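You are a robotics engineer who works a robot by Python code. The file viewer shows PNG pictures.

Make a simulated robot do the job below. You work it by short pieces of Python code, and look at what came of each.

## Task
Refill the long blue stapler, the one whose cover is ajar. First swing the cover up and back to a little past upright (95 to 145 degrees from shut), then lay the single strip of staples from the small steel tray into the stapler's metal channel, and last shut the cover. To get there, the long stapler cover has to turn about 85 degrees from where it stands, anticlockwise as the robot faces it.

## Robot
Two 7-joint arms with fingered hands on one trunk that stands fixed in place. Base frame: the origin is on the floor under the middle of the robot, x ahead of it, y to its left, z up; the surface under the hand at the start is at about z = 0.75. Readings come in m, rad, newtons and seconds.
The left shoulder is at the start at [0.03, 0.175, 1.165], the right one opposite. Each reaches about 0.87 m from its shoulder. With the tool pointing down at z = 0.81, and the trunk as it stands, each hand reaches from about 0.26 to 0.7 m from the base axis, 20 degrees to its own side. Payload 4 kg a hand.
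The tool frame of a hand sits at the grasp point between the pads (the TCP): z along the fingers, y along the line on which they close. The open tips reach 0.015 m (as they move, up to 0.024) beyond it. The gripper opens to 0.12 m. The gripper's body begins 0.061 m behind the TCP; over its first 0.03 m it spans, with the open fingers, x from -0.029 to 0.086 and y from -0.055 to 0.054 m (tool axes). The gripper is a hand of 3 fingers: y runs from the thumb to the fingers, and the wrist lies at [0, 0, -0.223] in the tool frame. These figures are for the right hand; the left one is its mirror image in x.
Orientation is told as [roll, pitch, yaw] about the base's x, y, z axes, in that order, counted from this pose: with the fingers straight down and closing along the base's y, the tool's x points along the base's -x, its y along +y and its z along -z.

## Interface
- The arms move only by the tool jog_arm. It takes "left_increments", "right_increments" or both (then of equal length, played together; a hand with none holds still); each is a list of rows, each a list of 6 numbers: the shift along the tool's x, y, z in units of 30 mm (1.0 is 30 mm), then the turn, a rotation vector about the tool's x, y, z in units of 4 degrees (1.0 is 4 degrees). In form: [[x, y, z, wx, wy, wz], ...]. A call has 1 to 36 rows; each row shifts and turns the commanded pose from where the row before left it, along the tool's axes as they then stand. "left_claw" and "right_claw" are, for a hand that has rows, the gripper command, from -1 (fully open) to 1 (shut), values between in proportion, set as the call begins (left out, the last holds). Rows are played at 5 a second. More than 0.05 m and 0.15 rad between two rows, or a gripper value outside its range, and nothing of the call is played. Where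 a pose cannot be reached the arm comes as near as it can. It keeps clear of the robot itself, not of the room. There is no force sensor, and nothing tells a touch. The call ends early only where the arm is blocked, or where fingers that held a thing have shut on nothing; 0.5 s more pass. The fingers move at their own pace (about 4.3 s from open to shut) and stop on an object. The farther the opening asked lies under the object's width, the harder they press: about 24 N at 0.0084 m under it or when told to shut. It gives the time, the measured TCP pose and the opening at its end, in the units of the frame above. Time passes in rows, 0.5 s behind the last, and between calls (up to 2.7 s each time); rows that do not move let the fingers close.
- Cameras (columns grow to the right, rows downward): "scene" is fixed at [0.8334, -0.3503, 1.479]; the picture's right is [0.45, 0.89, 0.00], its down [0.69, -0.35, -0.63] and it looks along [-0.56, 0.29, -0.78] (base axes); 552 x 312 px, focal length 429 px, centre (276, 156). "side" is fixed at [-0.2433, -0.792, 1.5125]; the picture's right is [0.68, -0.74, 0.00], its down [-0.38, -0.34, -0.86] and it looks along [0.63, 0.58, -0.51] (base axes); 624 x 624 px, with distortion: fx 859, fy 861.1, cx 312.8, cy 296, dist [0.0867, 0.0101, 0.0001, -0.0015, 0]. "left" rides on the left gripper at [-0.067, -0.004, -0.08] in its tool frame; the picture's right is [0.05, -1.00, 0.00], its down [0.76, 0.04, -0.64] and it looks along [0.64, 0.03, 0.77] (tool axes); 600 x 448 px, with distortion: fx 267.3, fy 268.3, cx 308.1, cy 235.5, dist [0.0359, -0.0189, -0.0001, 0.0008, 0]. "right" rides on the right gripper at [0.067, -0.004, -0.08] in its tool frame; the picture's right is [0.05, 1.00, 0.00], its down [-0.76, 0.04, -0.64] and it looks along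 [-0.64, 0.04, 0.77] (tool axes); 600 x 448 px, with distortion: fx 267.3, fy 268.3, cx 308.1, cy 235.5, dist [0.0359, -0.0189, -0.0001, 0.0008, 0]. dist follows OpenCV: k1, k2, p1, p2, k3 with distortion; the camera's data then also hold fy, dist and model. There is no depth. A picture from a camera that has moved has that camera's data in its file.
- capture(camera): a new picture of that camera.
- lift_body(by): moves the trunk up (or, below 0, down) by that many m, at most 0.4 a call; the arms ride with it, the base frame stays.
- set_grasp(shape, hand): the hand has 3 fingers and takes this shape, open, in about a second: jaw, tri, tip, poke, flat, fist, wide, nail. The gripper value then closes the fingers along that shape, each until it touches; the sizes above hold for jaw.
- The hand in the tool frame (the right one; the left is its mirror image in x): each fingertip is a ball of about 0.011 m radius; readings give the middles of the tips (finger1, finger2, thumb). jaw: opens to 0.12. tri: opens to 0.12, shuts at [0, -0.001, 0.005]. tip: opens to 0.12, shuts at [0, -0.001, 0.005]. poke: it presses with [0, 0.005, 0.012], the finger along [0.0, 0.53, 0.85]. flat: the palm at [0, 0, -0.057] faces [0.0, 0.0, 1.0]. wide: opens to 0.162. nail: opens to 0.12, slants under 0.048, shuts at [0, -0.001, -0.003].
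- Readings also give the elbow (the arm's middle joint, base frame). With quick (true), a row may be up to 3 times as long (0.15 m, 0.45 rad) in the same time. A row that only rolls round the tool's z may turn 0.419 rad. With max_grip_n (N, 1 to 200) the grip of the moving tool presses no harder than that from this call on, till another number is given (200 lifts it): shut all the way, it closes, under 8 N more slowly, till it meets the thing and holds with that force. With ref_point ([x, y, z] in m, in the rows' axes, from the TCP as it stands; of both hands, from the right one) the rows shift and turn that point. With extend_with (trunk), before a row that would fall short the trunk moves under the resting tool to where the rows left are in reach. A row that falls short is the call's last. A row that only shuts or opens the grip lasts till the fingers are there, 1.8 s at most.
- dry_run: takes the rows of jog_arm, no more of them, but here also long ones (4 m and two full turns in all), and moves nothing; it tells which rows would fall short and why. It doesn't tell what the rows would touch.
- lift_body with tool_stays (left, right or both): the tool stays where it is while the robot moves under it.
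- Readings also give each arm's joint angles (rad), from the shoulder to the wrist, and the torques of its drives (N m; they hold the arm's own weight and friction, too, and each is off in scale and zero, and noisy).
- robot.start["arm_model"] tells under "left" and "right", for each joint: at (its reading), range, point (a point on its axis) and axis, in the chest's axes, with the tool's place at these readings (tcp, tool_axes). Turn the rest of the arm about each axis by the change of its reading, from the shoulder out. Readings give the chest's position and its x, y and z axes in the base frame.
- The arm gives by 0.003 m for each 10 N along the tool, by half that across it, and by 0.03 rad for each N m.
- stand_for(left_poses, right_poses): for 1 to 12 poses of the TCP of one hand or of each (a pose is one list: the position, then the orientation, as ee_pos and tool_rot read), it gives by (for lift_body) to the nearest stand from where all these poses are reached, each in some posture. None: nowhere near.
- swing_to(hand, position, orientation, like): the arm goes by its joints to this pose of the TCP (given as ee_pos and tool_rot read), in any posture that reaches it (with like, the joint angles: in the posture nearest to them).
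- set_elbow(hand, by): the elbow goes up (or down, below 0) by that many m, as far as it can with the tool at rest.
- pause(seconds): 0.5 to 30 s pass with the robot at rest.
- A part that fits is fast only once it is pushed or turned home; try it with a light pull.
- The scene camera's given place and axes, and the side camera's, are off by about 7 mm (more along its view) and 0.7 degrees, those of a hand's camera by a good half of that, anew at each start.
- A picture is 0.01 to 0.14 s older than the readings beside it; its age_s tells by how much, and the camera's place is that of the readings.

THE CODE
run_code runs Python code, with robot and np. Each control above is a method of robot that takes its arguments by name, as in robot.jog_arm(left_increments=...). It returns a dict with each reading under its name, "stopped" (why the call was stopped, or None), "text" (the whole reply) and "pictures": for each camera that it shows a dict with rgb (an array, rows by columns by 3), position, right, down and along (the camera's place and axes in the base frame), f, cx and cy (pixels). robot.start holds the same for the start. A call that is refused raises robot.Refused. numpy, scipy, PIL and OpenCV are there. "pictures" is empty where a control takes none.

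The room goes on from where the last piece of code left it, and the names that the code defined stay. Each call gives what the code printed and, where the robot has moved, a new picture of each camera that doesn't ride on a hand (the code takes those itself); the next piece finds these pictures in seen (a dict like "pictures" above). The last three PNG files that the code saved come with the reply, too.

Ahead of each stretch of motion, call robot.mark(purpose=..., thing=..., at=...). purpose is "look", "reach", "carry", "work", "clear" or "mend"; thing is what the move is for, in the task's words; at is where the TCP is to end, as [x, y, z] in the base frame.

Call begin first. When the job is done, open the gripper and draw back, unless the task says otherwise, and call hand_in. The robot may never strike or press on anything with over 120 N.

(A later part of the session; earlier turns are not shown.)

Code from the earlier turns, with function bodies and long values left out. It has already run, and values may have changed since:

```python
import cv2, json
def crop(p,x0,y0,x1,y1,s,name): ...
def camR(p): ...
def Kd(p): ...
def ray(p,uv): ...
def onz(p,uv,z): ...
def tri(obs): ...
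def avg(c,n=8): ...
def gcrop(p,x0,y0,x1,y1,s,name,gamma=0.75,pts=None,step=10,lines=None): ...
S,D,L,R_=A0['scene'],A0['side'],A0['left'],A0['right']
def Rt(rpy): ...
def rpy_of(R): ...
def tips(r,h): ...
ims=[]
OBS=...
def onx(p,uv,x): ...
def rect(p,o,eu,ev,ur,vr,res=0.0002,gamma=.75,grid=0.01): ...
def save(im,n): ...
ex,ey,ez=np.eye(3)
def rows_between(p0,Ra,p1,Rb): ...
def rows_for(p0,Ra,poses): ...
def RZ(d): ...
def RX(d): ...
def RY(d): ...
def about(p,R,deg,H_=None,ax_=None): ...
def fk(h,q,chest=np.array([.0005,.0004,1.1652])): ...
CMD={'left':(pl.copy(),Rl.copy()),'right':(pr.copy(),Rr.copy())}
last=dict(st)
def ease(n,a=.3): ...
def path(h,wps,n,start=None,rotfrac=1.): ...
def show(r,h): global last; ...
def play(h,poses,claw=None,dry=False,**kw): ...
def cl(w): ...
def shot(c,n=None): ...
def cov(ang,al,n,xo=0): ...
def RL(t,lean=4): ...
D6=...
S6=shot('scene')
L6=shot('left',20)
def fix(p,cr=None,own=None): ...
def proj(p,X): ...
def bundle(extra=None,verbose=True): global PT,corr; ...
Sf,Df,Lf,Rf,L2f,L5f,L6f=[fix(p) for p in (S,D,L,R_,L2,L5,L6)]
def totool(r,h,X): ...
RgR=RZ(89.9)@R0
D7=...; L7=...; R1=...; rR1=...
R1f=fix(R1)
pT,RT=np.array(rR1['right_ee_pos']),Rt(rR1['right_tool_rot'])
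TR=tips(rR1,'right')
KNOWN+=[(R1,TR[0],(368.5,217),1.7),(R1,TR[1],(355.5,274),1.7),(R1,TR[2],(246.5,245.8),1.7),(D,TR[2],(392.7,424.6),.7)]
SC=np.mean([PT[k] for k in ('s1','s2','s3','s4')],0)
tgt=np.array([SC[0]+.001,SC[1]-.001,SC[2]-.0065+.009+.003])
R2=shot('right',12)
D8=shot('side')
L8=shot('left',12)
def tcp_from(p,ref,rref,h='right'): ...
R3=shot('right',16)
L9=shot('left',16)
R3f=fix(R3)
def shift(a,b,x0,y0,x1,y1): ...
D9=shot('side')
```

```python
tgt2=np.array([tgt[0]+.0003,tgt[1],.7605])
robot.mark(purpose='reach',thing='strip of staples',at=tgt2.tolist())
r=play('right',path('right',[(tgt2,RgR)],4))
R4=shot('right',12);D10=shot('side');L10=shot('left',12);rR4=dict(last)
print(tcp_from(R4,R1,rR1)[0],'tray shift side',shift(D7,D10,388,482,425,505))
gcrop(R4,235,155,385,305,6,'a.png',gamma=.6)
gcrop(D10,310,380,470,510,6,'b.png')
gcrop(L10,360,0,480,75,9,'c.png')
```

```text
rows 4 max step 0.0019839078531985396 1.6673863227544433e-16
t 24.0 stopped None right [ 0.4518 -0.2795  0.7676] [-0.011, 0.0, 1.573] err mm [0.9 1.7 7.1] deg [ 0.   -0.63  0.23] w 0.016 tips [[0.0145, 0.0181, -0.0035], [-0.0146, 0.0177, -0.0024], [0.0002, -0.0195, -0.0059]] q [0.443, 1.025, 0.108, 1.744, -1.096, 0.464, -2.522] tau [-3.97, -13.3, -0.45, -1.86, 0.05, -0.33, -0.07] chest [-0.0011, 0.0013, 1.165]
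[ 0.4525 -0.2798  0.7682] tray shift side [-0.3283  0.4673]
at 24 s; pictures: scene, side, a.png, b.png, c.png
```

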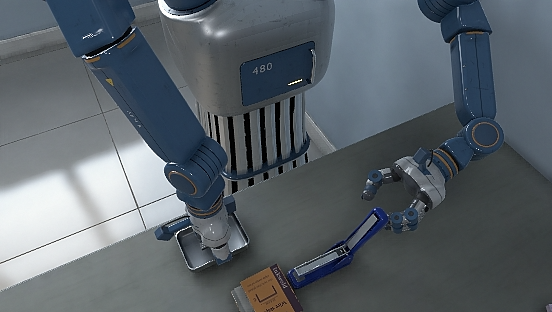

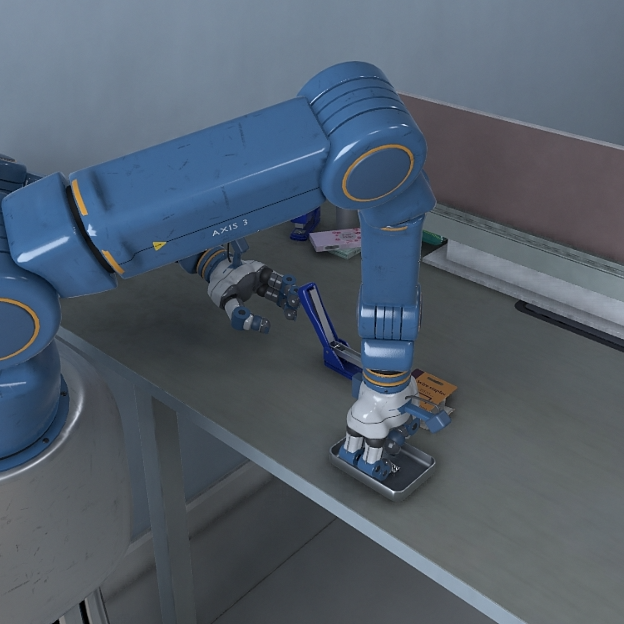

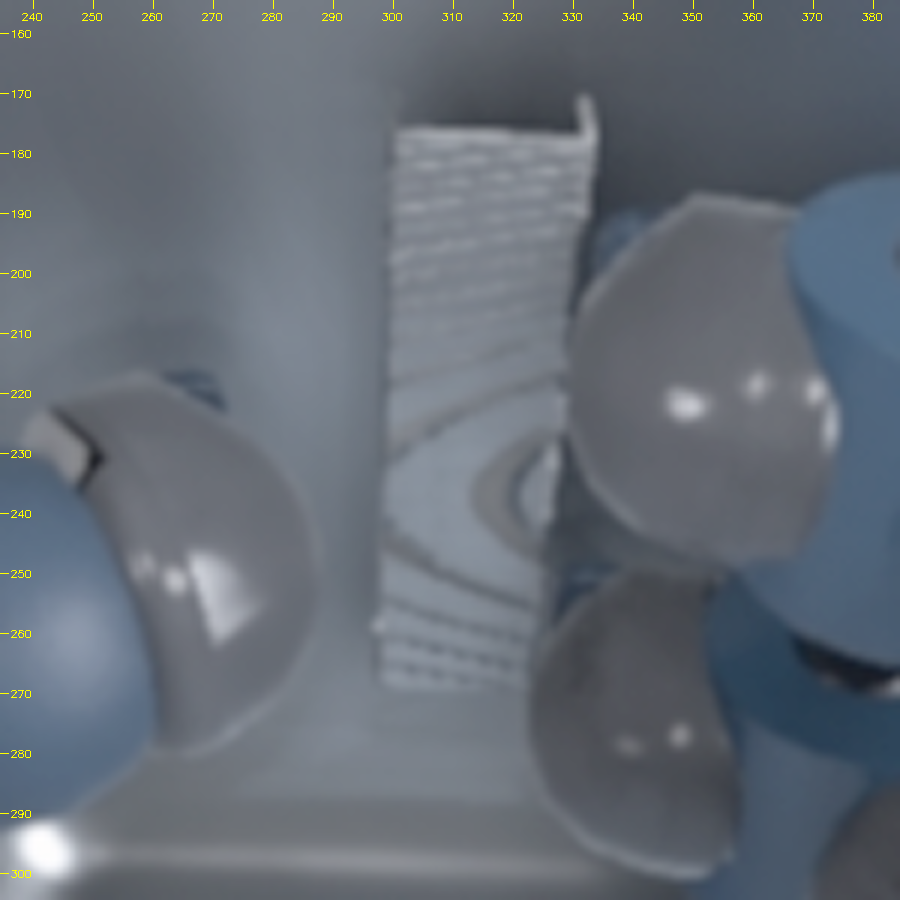

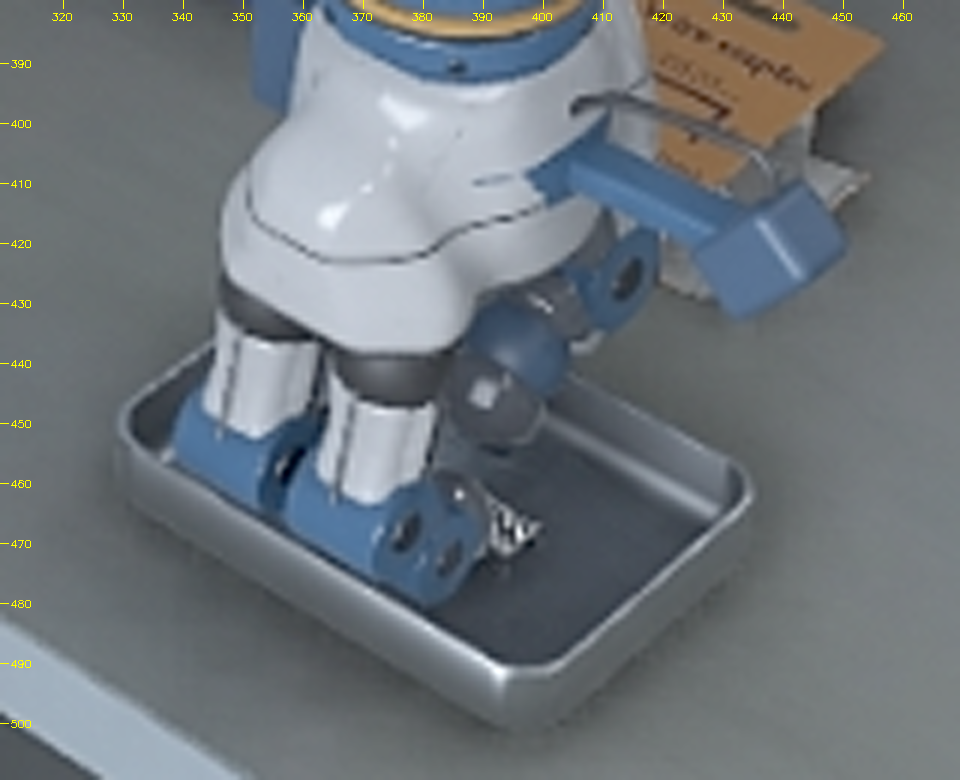

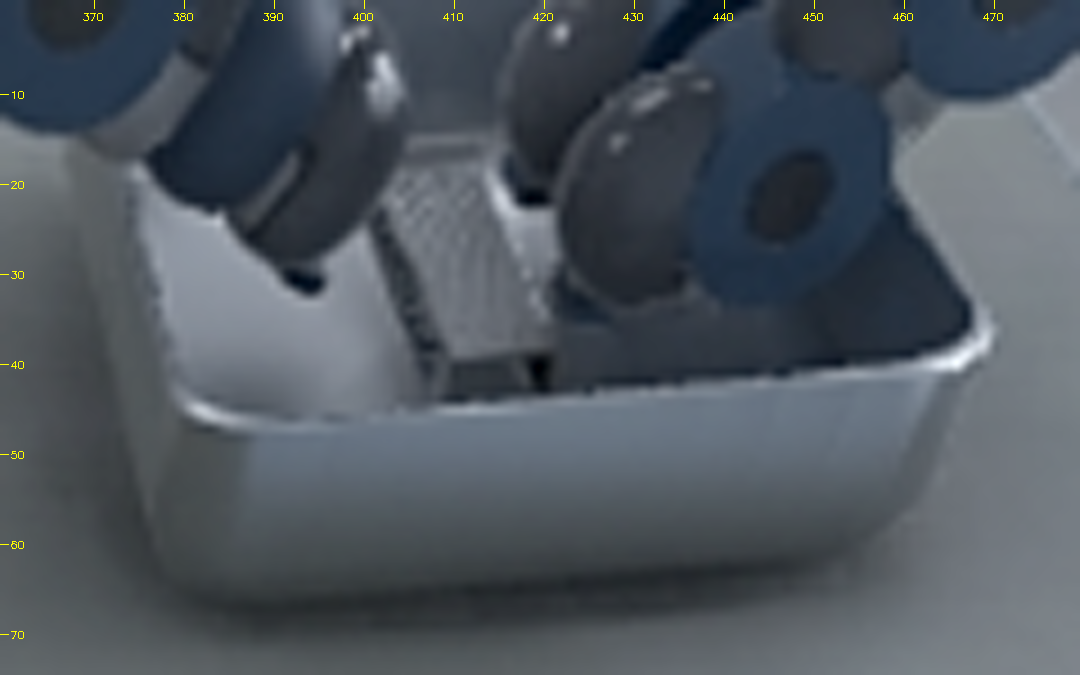

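```python
L10=shot('left',24);R4=shot('right',16)
sb=shift(L6,L10,295,30,330,92);print('box shift',sb)
L6f=fix(L6)
def ony(p,uv,y):
    o,v=ray(p,uv); return o+v*(y-o[1])/v[1]
for nm,uv,y in [('ball2',(433.5,20.9),-.2647),('nail2',(424,35.3),-.2607),('nail1',(419,22.3),-.2905),('thumbnail',(394,32.3),-.2755),('s1',(421,38.7),-.2553),('s2',(409,39.6),-.2553),('knuckle2',(447.3,21.3),-.2545)]:
    print(nm,ony(L6f,np.array(uv)-sb,y))
print(tips(rR4,'right'))
q=dict(L6f);q['rgb']=L10['rgb'];q['cx']+=sb[0];q['cy']+=sb[1]
save(np.vstack([rect(q,[0,y,0],ex,ez,(.39,.51),(.745,.795),res=.00012,grid=.005,gamma=.55) for y in (-.2555,-.2647,-.2797)]),'a.png')
gcrop(L10,380,0,470,50,13,'b.png',gamma=.5)
R4f=fix(R4)
save(rect(R4f,[0,0,.7606],ex,ey,(.42,.48),(-.32,-.24),res=.0001,grid=.005,gamma=.55),'c.png')
```

```text
box shift [-1.235  -0.3697]
ball2 [ 0.4318 -0.2647  0.7715]
nail2 [ 0.439  -0.2607  0.7609]
nail1 [ 0.4383 -0.2905  0.7613]
thumbnail [ 0.4673 -0.2755  0.7598]
s1 [ 0.443  -0.2553  0.7603]
s2 [ 0.4551 -0.2553  0.7604]
knuckle2 [ 0.4217 -0.2545  0.7741]
[[ 0.4337 -0.294   0.7709]
 [ 0.434  -0.2649  0.7698]
 [ 0.4712 -0.2797  0.7737]]
at 24 s; pictures: a.png, b.png, c.png
```

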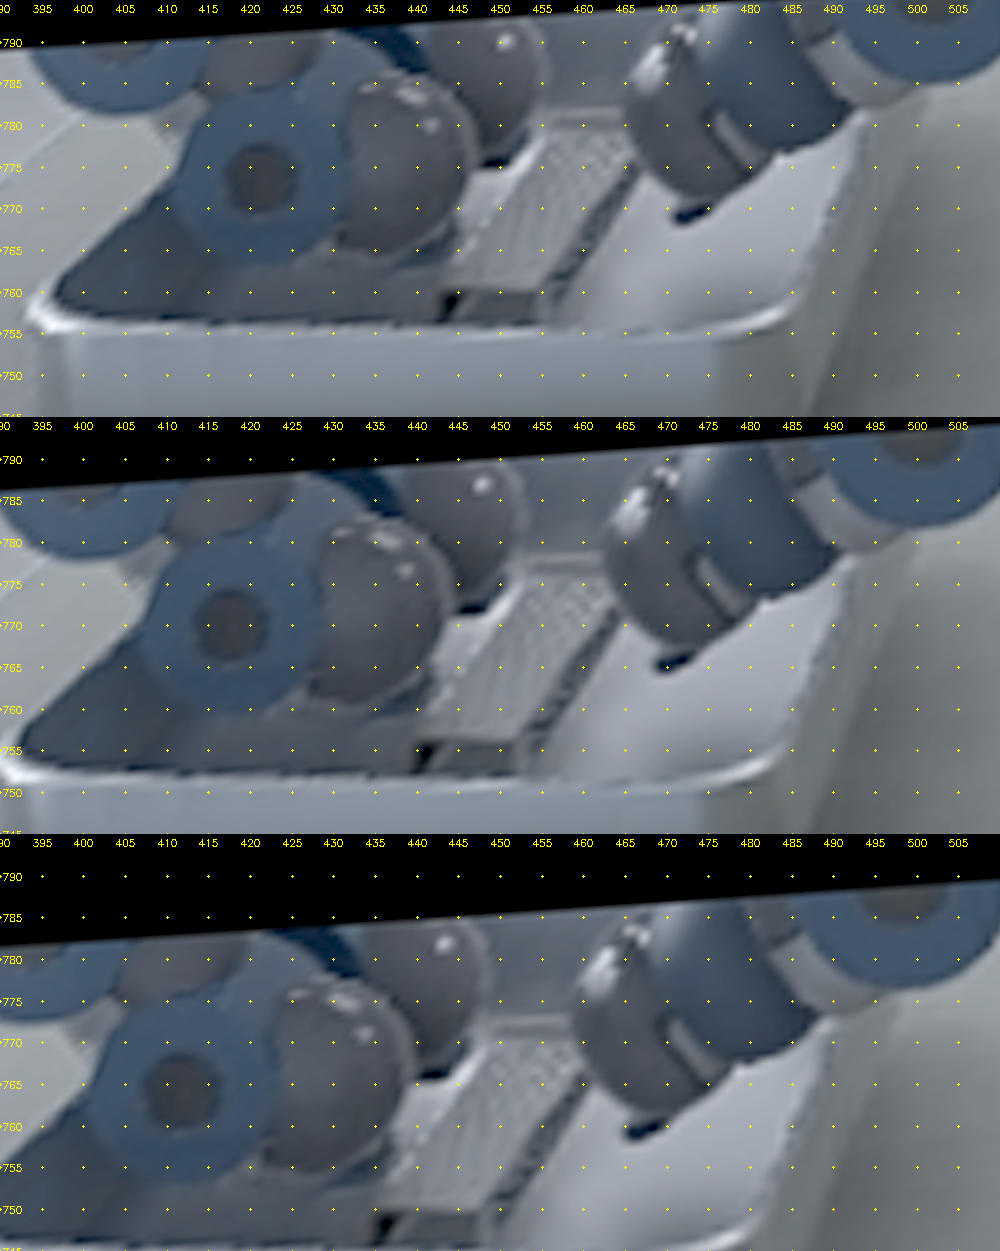

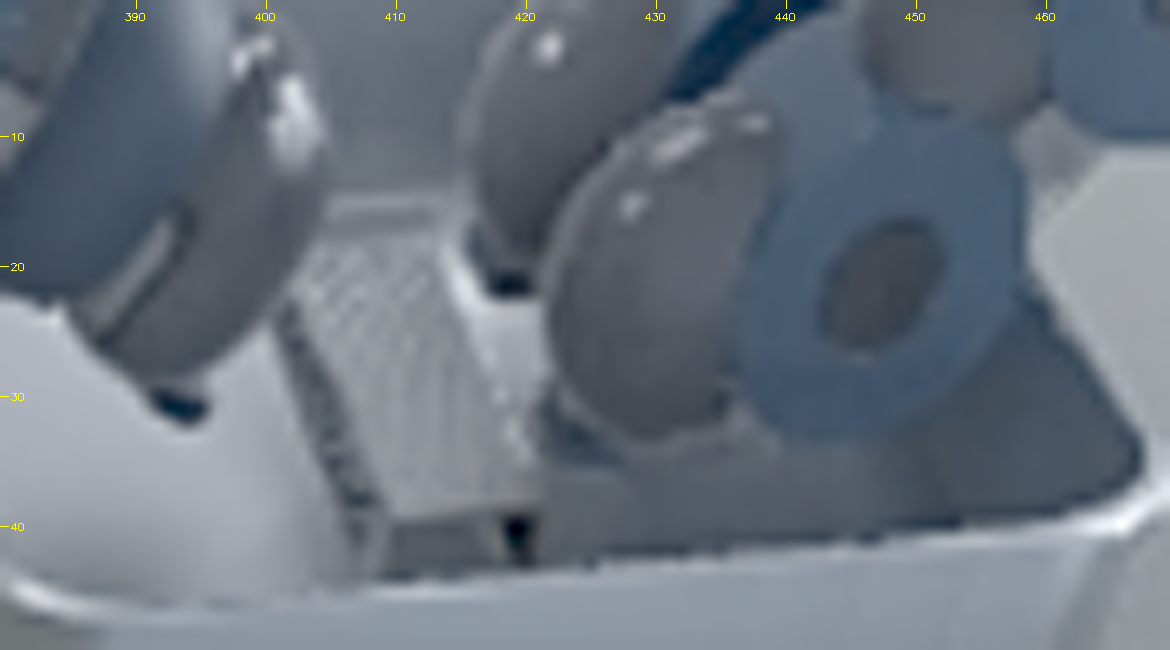

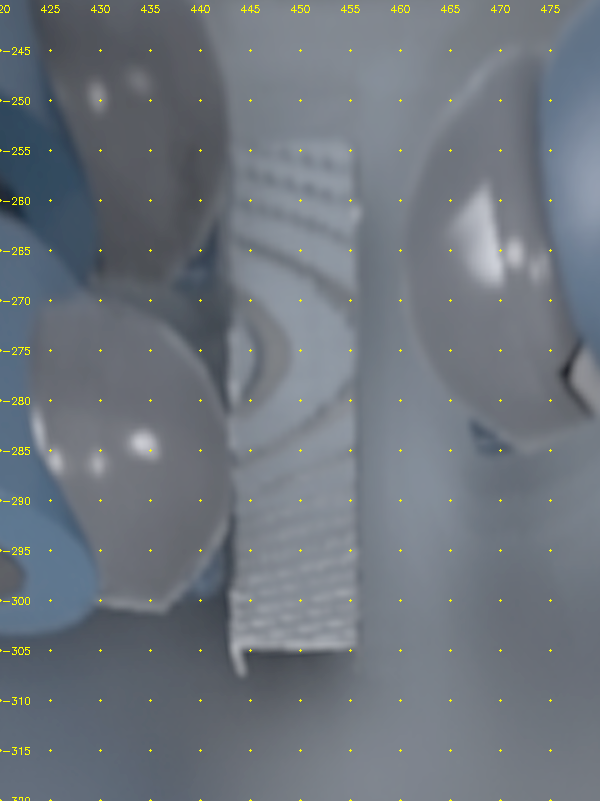

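```python
S10=shot('scene',4);D10=shot('side',4)
save(np.vstack([np.hstack([gcrop(p,170,200,255,278,7,None) for p in (S6,S10)]),np.hstack([gcrop(p,325,420,444,505,5,None) for p in (D6,D10)])]),'a.png')
for nm,a,b,boxes in [('scene',S6,S10,[(183,258,203,275),(240,228,254,252),(171,232,184,250),(224,205,240,220)]),('side',D6,D10,[(385,485,412,496),(425,450,440,470),(326,442,337,462)])]:
    print(nm,[shift(a,b,*x) for x in boxes])
def Lq(Lx):
    sb=shift(L6,Lx,295,30,330,92);q=dict(L6f);q['rgb']=Lx['rgb'];q['cx']+=sb[0];q['cy']+=sb[1];return q
ims=[]
for Lx in (L6,L9,L10):
    q=Lq(Lx)
    ims.append(np.hstack([rect(q,[0,-.2545,0],ex,ez,(.39,.46),(.752,.792),res=.00011,grid=.005,gamma=.5),rect(q,[0,-.2797,0],ex,ez,(.445,.515),(.752,.792),res=.00011,grid=.005,gamma=.5)]))
save(np.vstack(ims),'b.png')
save(np.vstack([gcrop(p,90,170,540,330,3,None,gamma=.6) for p in (R1,R3,R4)]),'c.png')
```

```text
Traceback (most recent call last):
  File "code26", line 5, in <module>
    print(nm,[shift(a,b,*x) for x in boxes])
              ~~~~~^^^^^^^^
  File "code23", line 15, in shift
    return cv2.findTransformECC(g(a),g(b),w,cv2.MOTION_TRANSLATION,(3,100,1e-6),None,1)[1][:,2]
           ~~~~~~~~~~~~~~~~~~~~^^^^^^^^^^^^^^^^^^^^^^^^^^^^^^^^^^^^^^^^^^^^^^^^^^^^^^^^
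cv2.error: OpenCV(4.12.0) /io/opencv/modules/video/src/ecc.cpp:589: error: (-7:Iterations do not converge) The algorithm stopped before its convergence. The correlation is going to be minimized. Images may be uncorrelated or non-overlapped in function 'findTransformECC'
at 24 s; pictures: a.png
```

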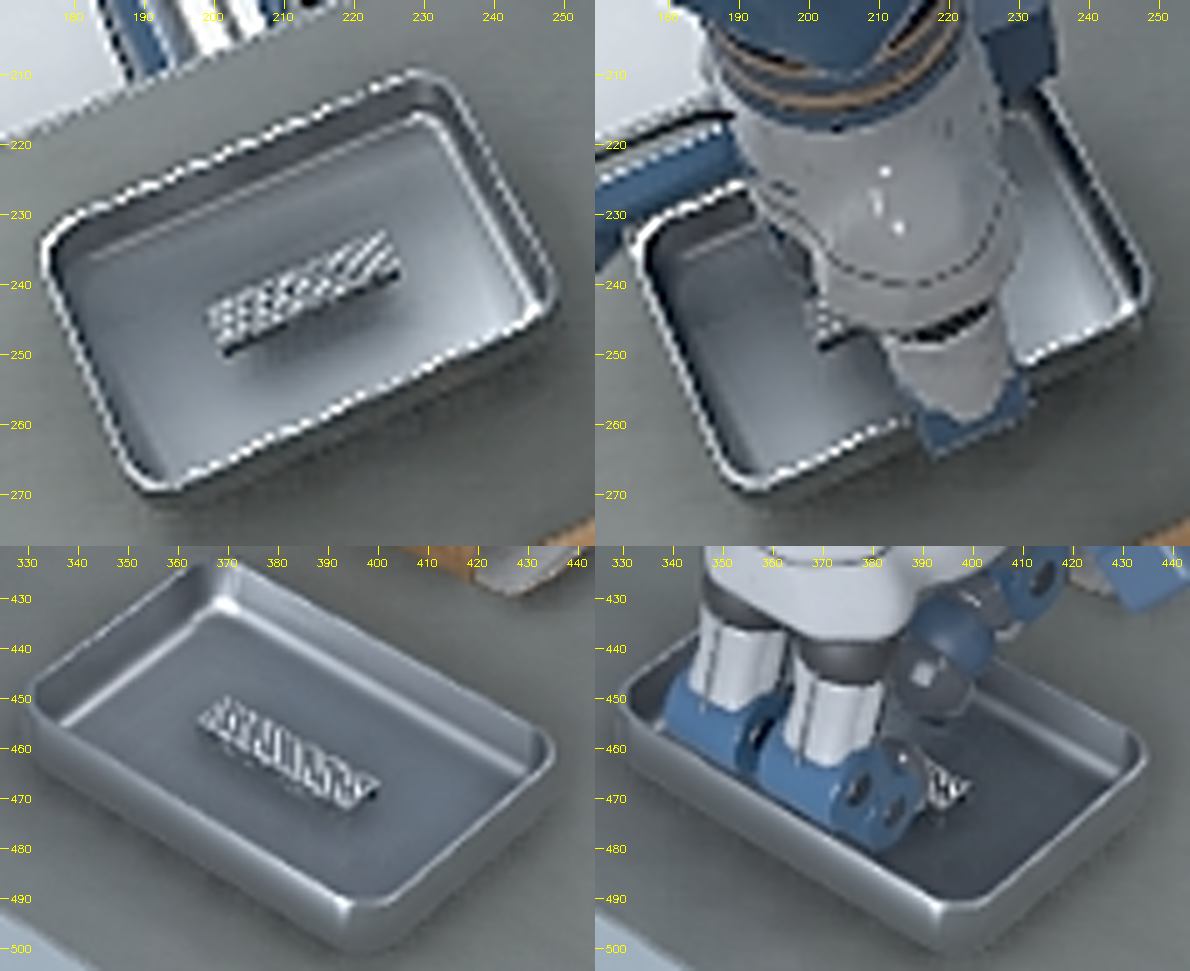

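```python
def Lq(Lx):
    sb=shift(L6,Lx,295,30,330,92);q=dict(L6f);q['rgb']=Lx['rgb'];q['cx']+=sb[0];q['cy']+=sb[1];return q
ims=[]
for Lx in (L6,L9,L10):
    q=Lq(Lx)
    ims.append(np.hstack([rect(q,[0,-.2545,0],ex,ez,(.39,.46),(.752,.792),res=.00011,grid=.005,gamma=.5),rect(q,[0,-.2797,0],ex,ez,(.445,.515),(.752,.792),res=.00011,grid=.005,gamma=.5)]))
save(np.vstack(ims),'b.png')
save(np.vstack([gcrop(p,90,170,520,330,3,None,gamma=.6,step=20) for p in (R1,R3,R4)]),'c.png')
```

```text
at 24 s; pictures: b.png, c.png
```

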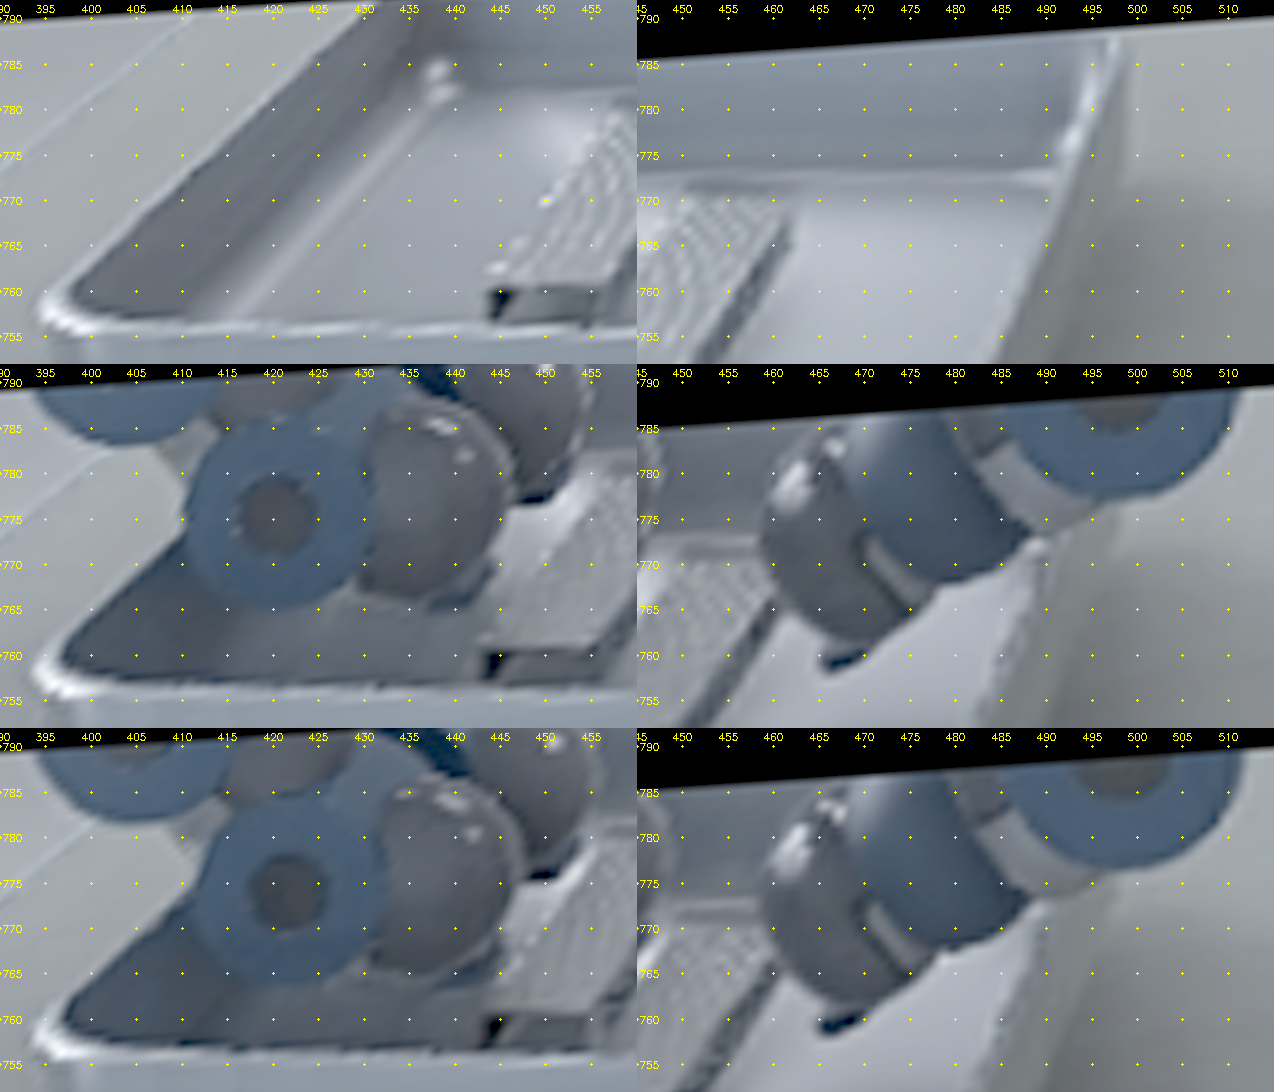

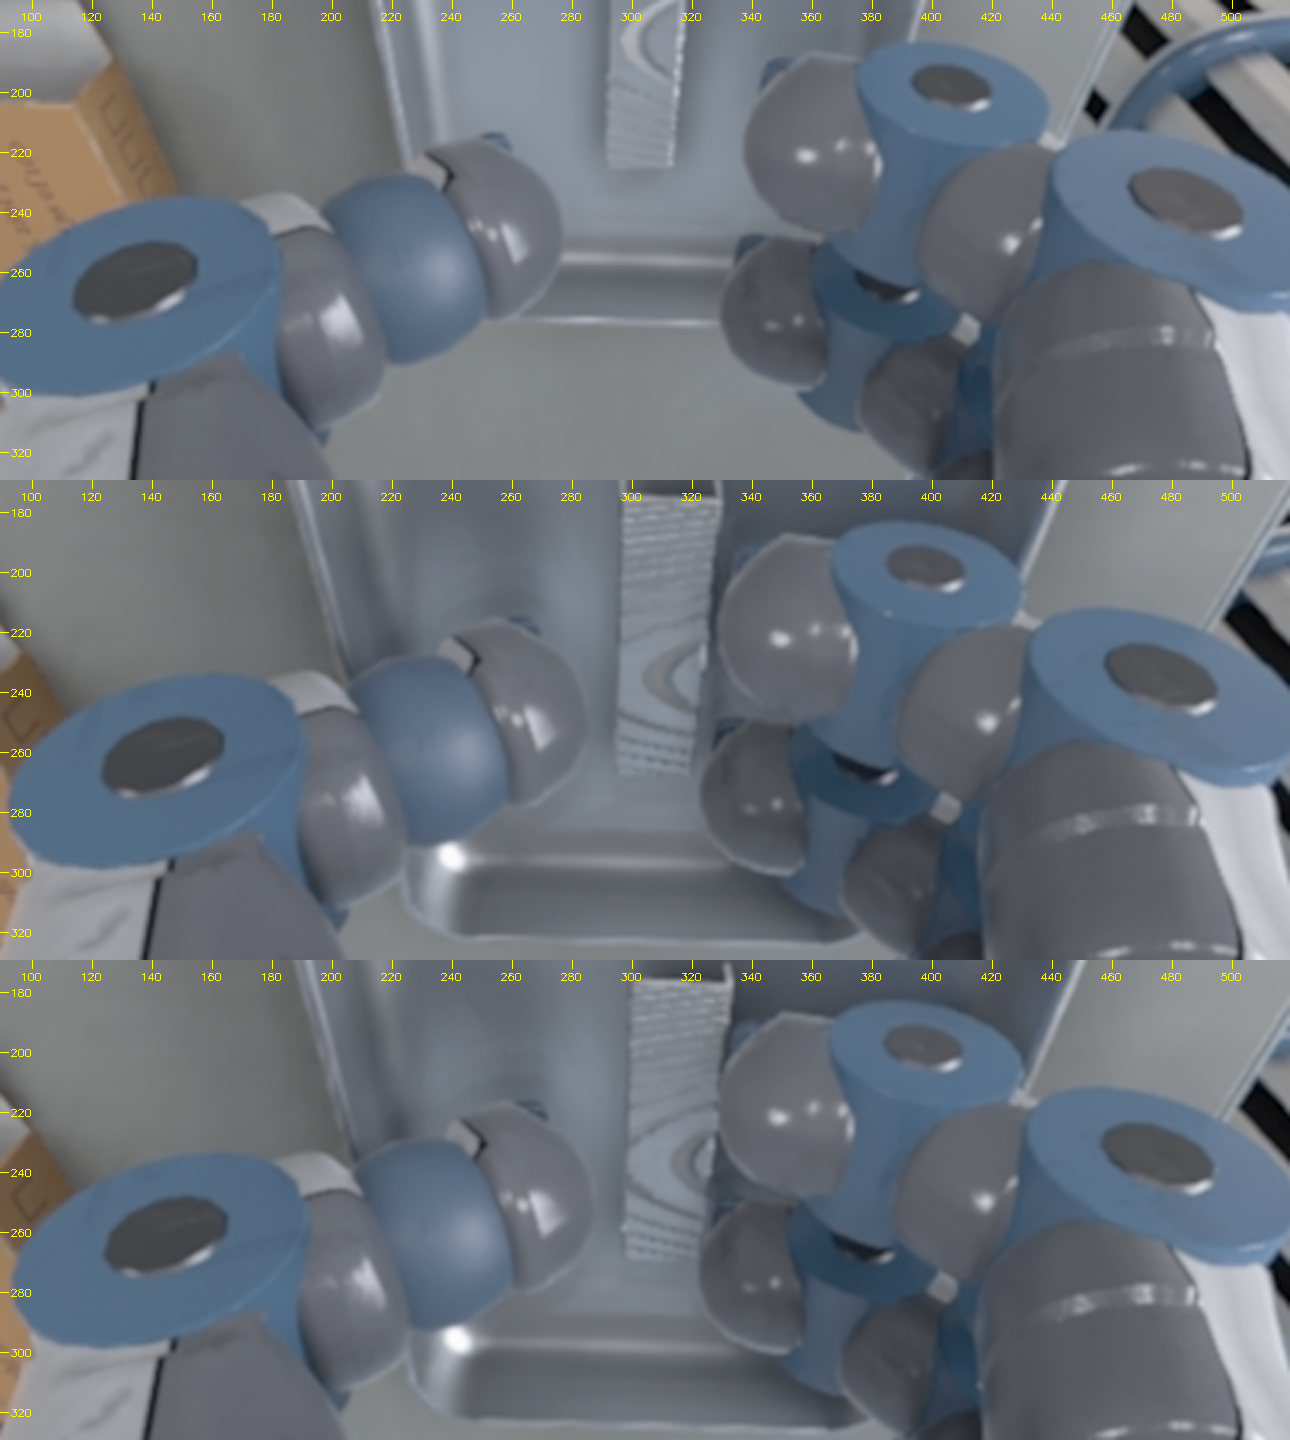

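```python
Rg2=RY(2)@RgR
yy=CMD['right'][0][1]
robot.mark(purpose='reach',thing='strip of staples',at=[.4485,float(yy),.7645])
r=play('right',[(np.array([.4507,yy,.7665]),RY(.3)@RgR),(np.array([.4500,yy,.7695]),RY(1.1)@RgR),(np.array([.4492,yy,.7690]),Rg2)])
R5=shot('right',8)
r=play('right',[(np.array([.4490,yy,.7672]),Rg2),(np.array([.4489,yy,.7655]),Rg2)],claw=cl(.0122),max_grip_n=5)
R6=shot('right',12);L11=shot('left',16);rR6=dict(last)
def lview(Lx):
    q=Lq(Lx)
    return np.hstack([rect(q,[0,-.2607,0],ex,ez,(.40,.47),(.748,.792),res=.00011,grid=.005,gamma=.5),rect(q,[0,-.2775,0],ex,ez,(.435,.505),(.748,.792),res=.00011,grid=.005,gamma=.5)])
save(np.vstack([lview(L10),lview(L11)]),'b.png')
save(np.hstack([gcrop(p,245,155,375,305,5,None,gamma=.6) for p in (R5,R6)]),'a.png')
```

```text
rows 3 max step 0.00600514501748257 0.015707963267948953
t 25.1 stopped None right [ 0.4503 -0.279   0.7711] [0.03, -0.002, 1.574] err mm [1.1 2.2 2.1] deg [ 0.12 -0.28  0.28] w 0.0168 tips [[0.0146, 0.0183, -0.0024], [-0.0152, 0.019, -0.0021], [0.0002, -0.0235, -0.0036]] q [0.463, 1.025, 0.143, 1.726, -1.052, 0.529, -2.576] tau [-4.94, -18.7, 0.79, -2.58, 0.15, -0.03, -0.08] chest [-0.0002, 0.0015, 1.1654]
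rows 2 max step 0.0018110770276275044 0.0
t 26.0 stopped None right [ 0.4488 -0.2804  0.7667] [0.032, -0.002, 1.576] err mm [-0.1  0.8  1.2] deg [ 0.12 -0.17  0.4 ] w 0.0125 tips [[0.0156, 0.0158, -0.0037], [-0.0146, 0.0162, -0.0034], [0.0004, -0.017, -0.0057]] q [0.464, 1.035, 0.141, 1.717, -1.052, 0.529, -2.578] tau [-5.97, -21.44, 1.25, -3.51, -0.01, -0.12, -0.01] chest [0.0, 0.0014, 1.1654]
at 26 s; pictures: scene, side, b.png, a.png
```

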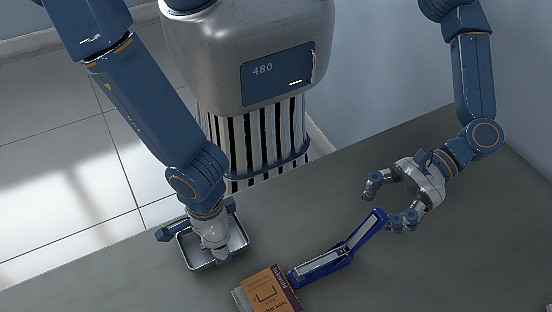

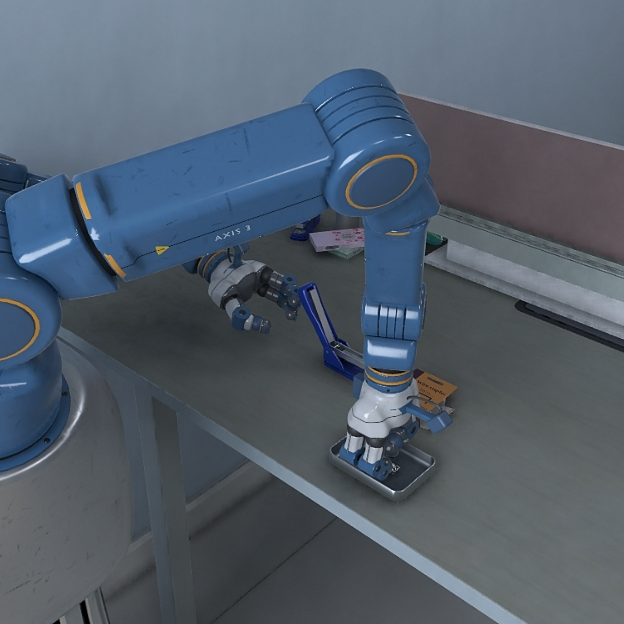

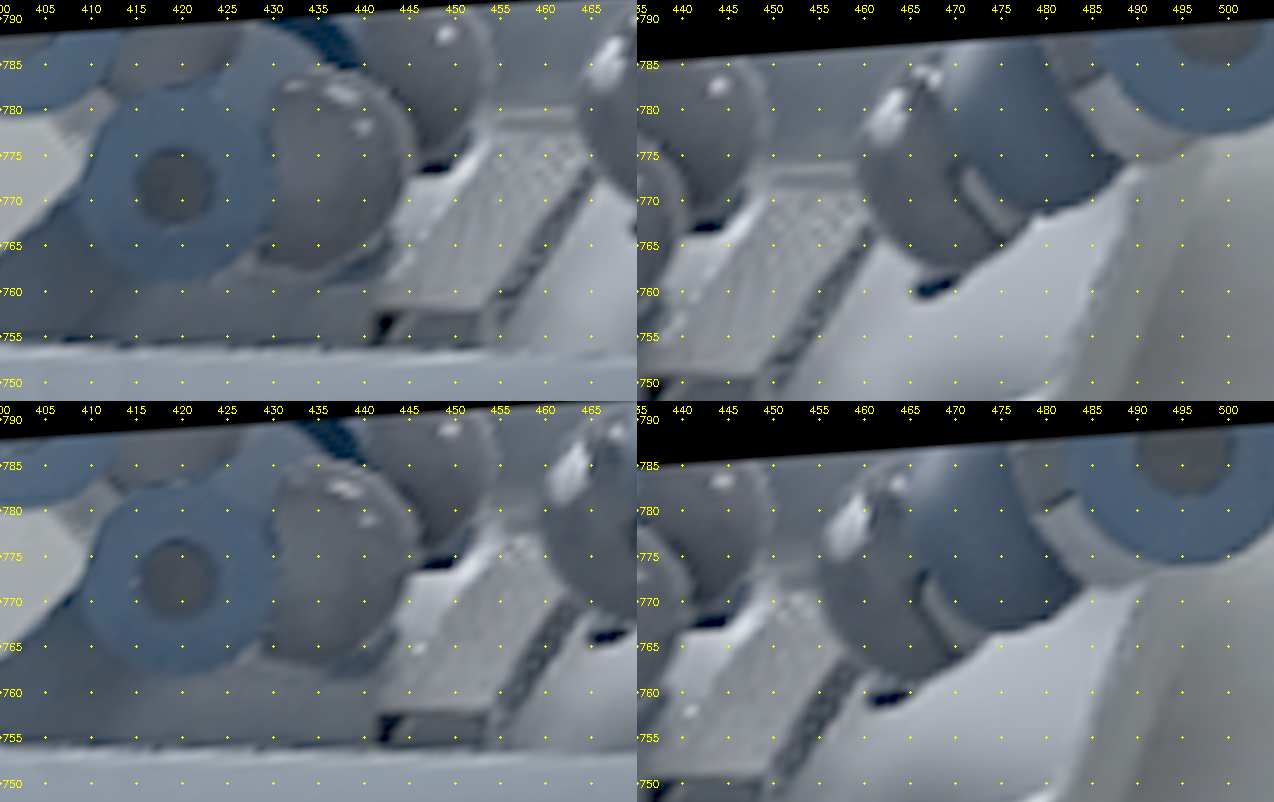

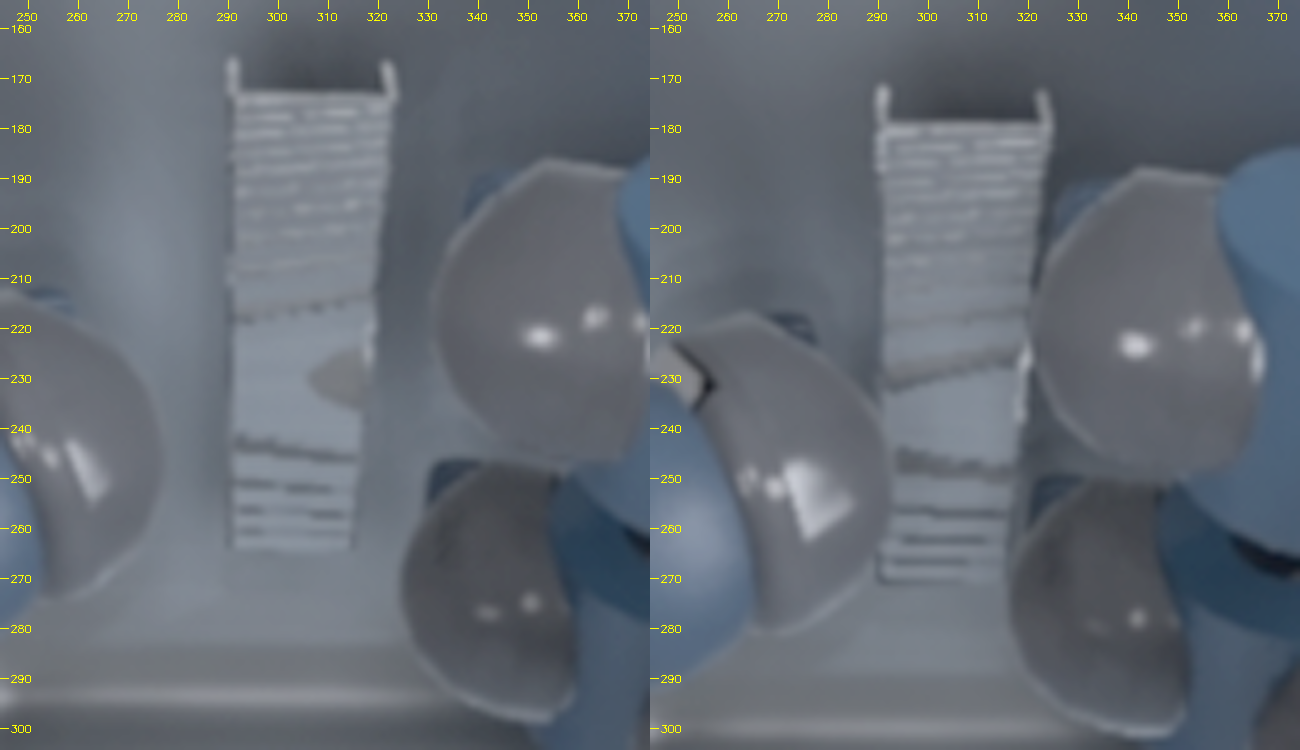

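```python
robot.mark(purpose='reach',thing='strip of staples',at=[.4487,float(yy),.762])
r=play('right',[(np.array([.4487,yy,.7635]),Rg2),(np.array([.4487,yy,.7618]),RY(1.6)@RgR),(np.array([.4487,yy,.7610]),RY(1.2)@RgR)])
R7=shot('right',12);L12=shot('left',16);rR7=dict(last)
save(np.vstack([lview(L11),lview(L12)]),'b.png')
save(np.hstack([gcrop(p,245,155,375,305,5,None,gamma=.6) for p in (R6,R7)]),'a.png')
```

```text
rows 3 max step 0.0020099751242241832 0.0069813170079773175
t 26.8 stopped None right [ 0.4491 -0.2804  0.7665] [0.019, 0.003, 1.577] err mm [0.4 0.8 5.5] deg [-0.17 -0.11  0.46] w 0.0112 tips [[0.0156, 0.0158, -0.0037], [-0.0152, 0.0148, -0.0044], [0.0001, -0.0161, -0.0047]] q [0.452, 1.033, 0.124, 1.728, -1.073, 0.506, -2.552] tau [-4.92, -13.8, 0.58, -2.22, 0.1, -0.37, -0.19] chest [-0.0002, 0.0002, 1.1649]
at 27 s; pictures: scene, side, b.png, a.png
```

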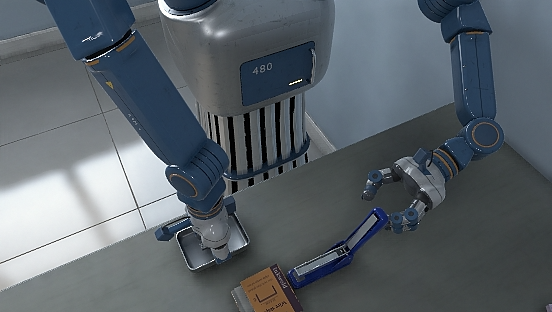

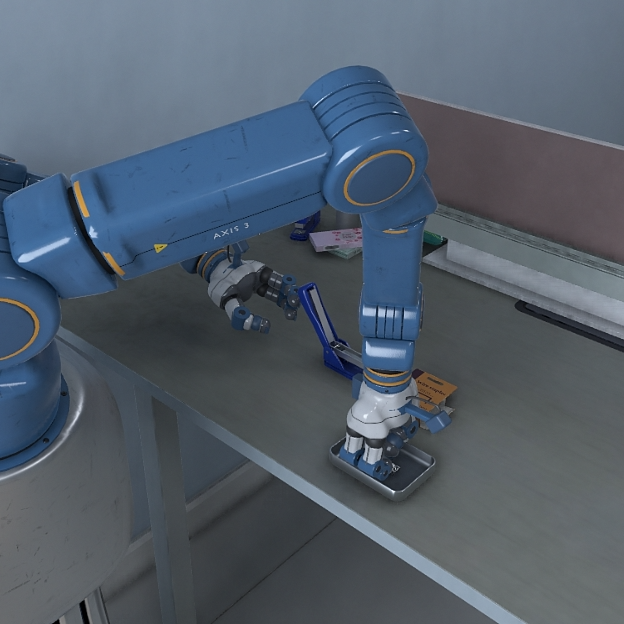

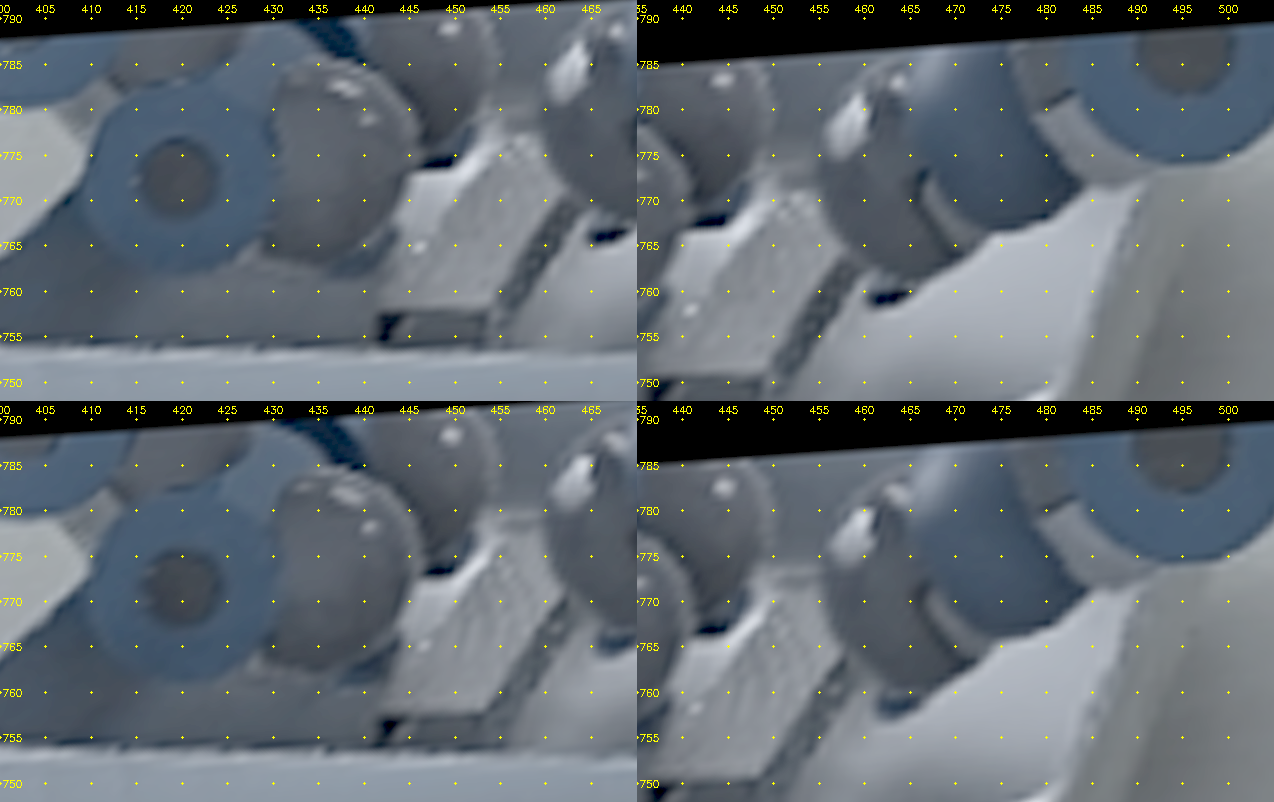

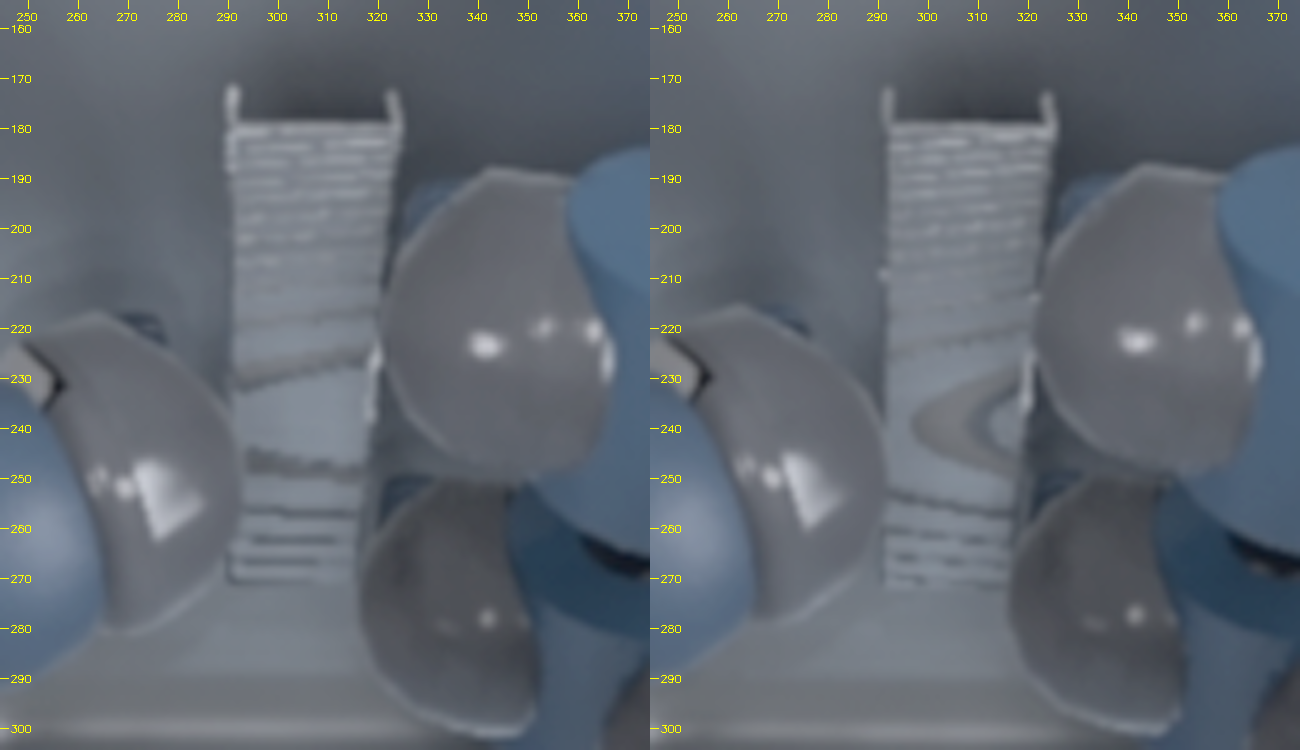

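```python
Ic=np.array([.4633,yy,.8135]); pa=np.array([.4487,yy,.7665])
def rock(dl,pre): return (Ic+RY(dl)@(pa-Ic)-np.array([0,0,pre]),RY(1.2+dl)@RgR)
robot.mark(purpose='reach',thing='strip of staples',at=[.455,float(yy),.764])
r=play('right',[rock(-.8,.0045),rock(-2,.004),rock(-3.2,.0033),rock(-4,.0028)])
R8=shot('right',12);L13=shot('left',16);rR8=dict(last)
save(np.vstack([lview(L12),lview(L13)]),'b.png')
save(np.hstack([gcrop(p,245,155,375,305,5,None,gamma=.6) for p in (R7,R8)]),'a.png')
save(np.hstack([rect(fix(p),[0,0,.7603],ex,ey,(.395,.505),(-.345,-.235),res=.00018,grid=.005,gamma=.55) for p in (R7,R8)]),'c.png')
```

```text
rows 4 max step 0.0010896365056098161 0.02094395102393195
t 28.2 stopped None right [ 0.4529 -0.2797  0.768 ] [-0.045, -0.003, 1.573] err mm [0.9 1.5 5.2] deg [0.17 0.22 0.23] w 0.0128 tips [[0.0147, 0.017, -0.003], [-0.0145, 0.0173, -0.0026], [-0.0004, -0.0182, -0.0043]] q [0.422, 1.012, 0.07, 1.773, -1.141, 0.4, -2.466] tau [-4.35, -14.22, 0.47, -2.28, 0.14, -0.13, -0.16] chest [0.0, 0.0001, 1.1648]
at 28 s; pictures: scene, side, b.png, a.png, c.png
```

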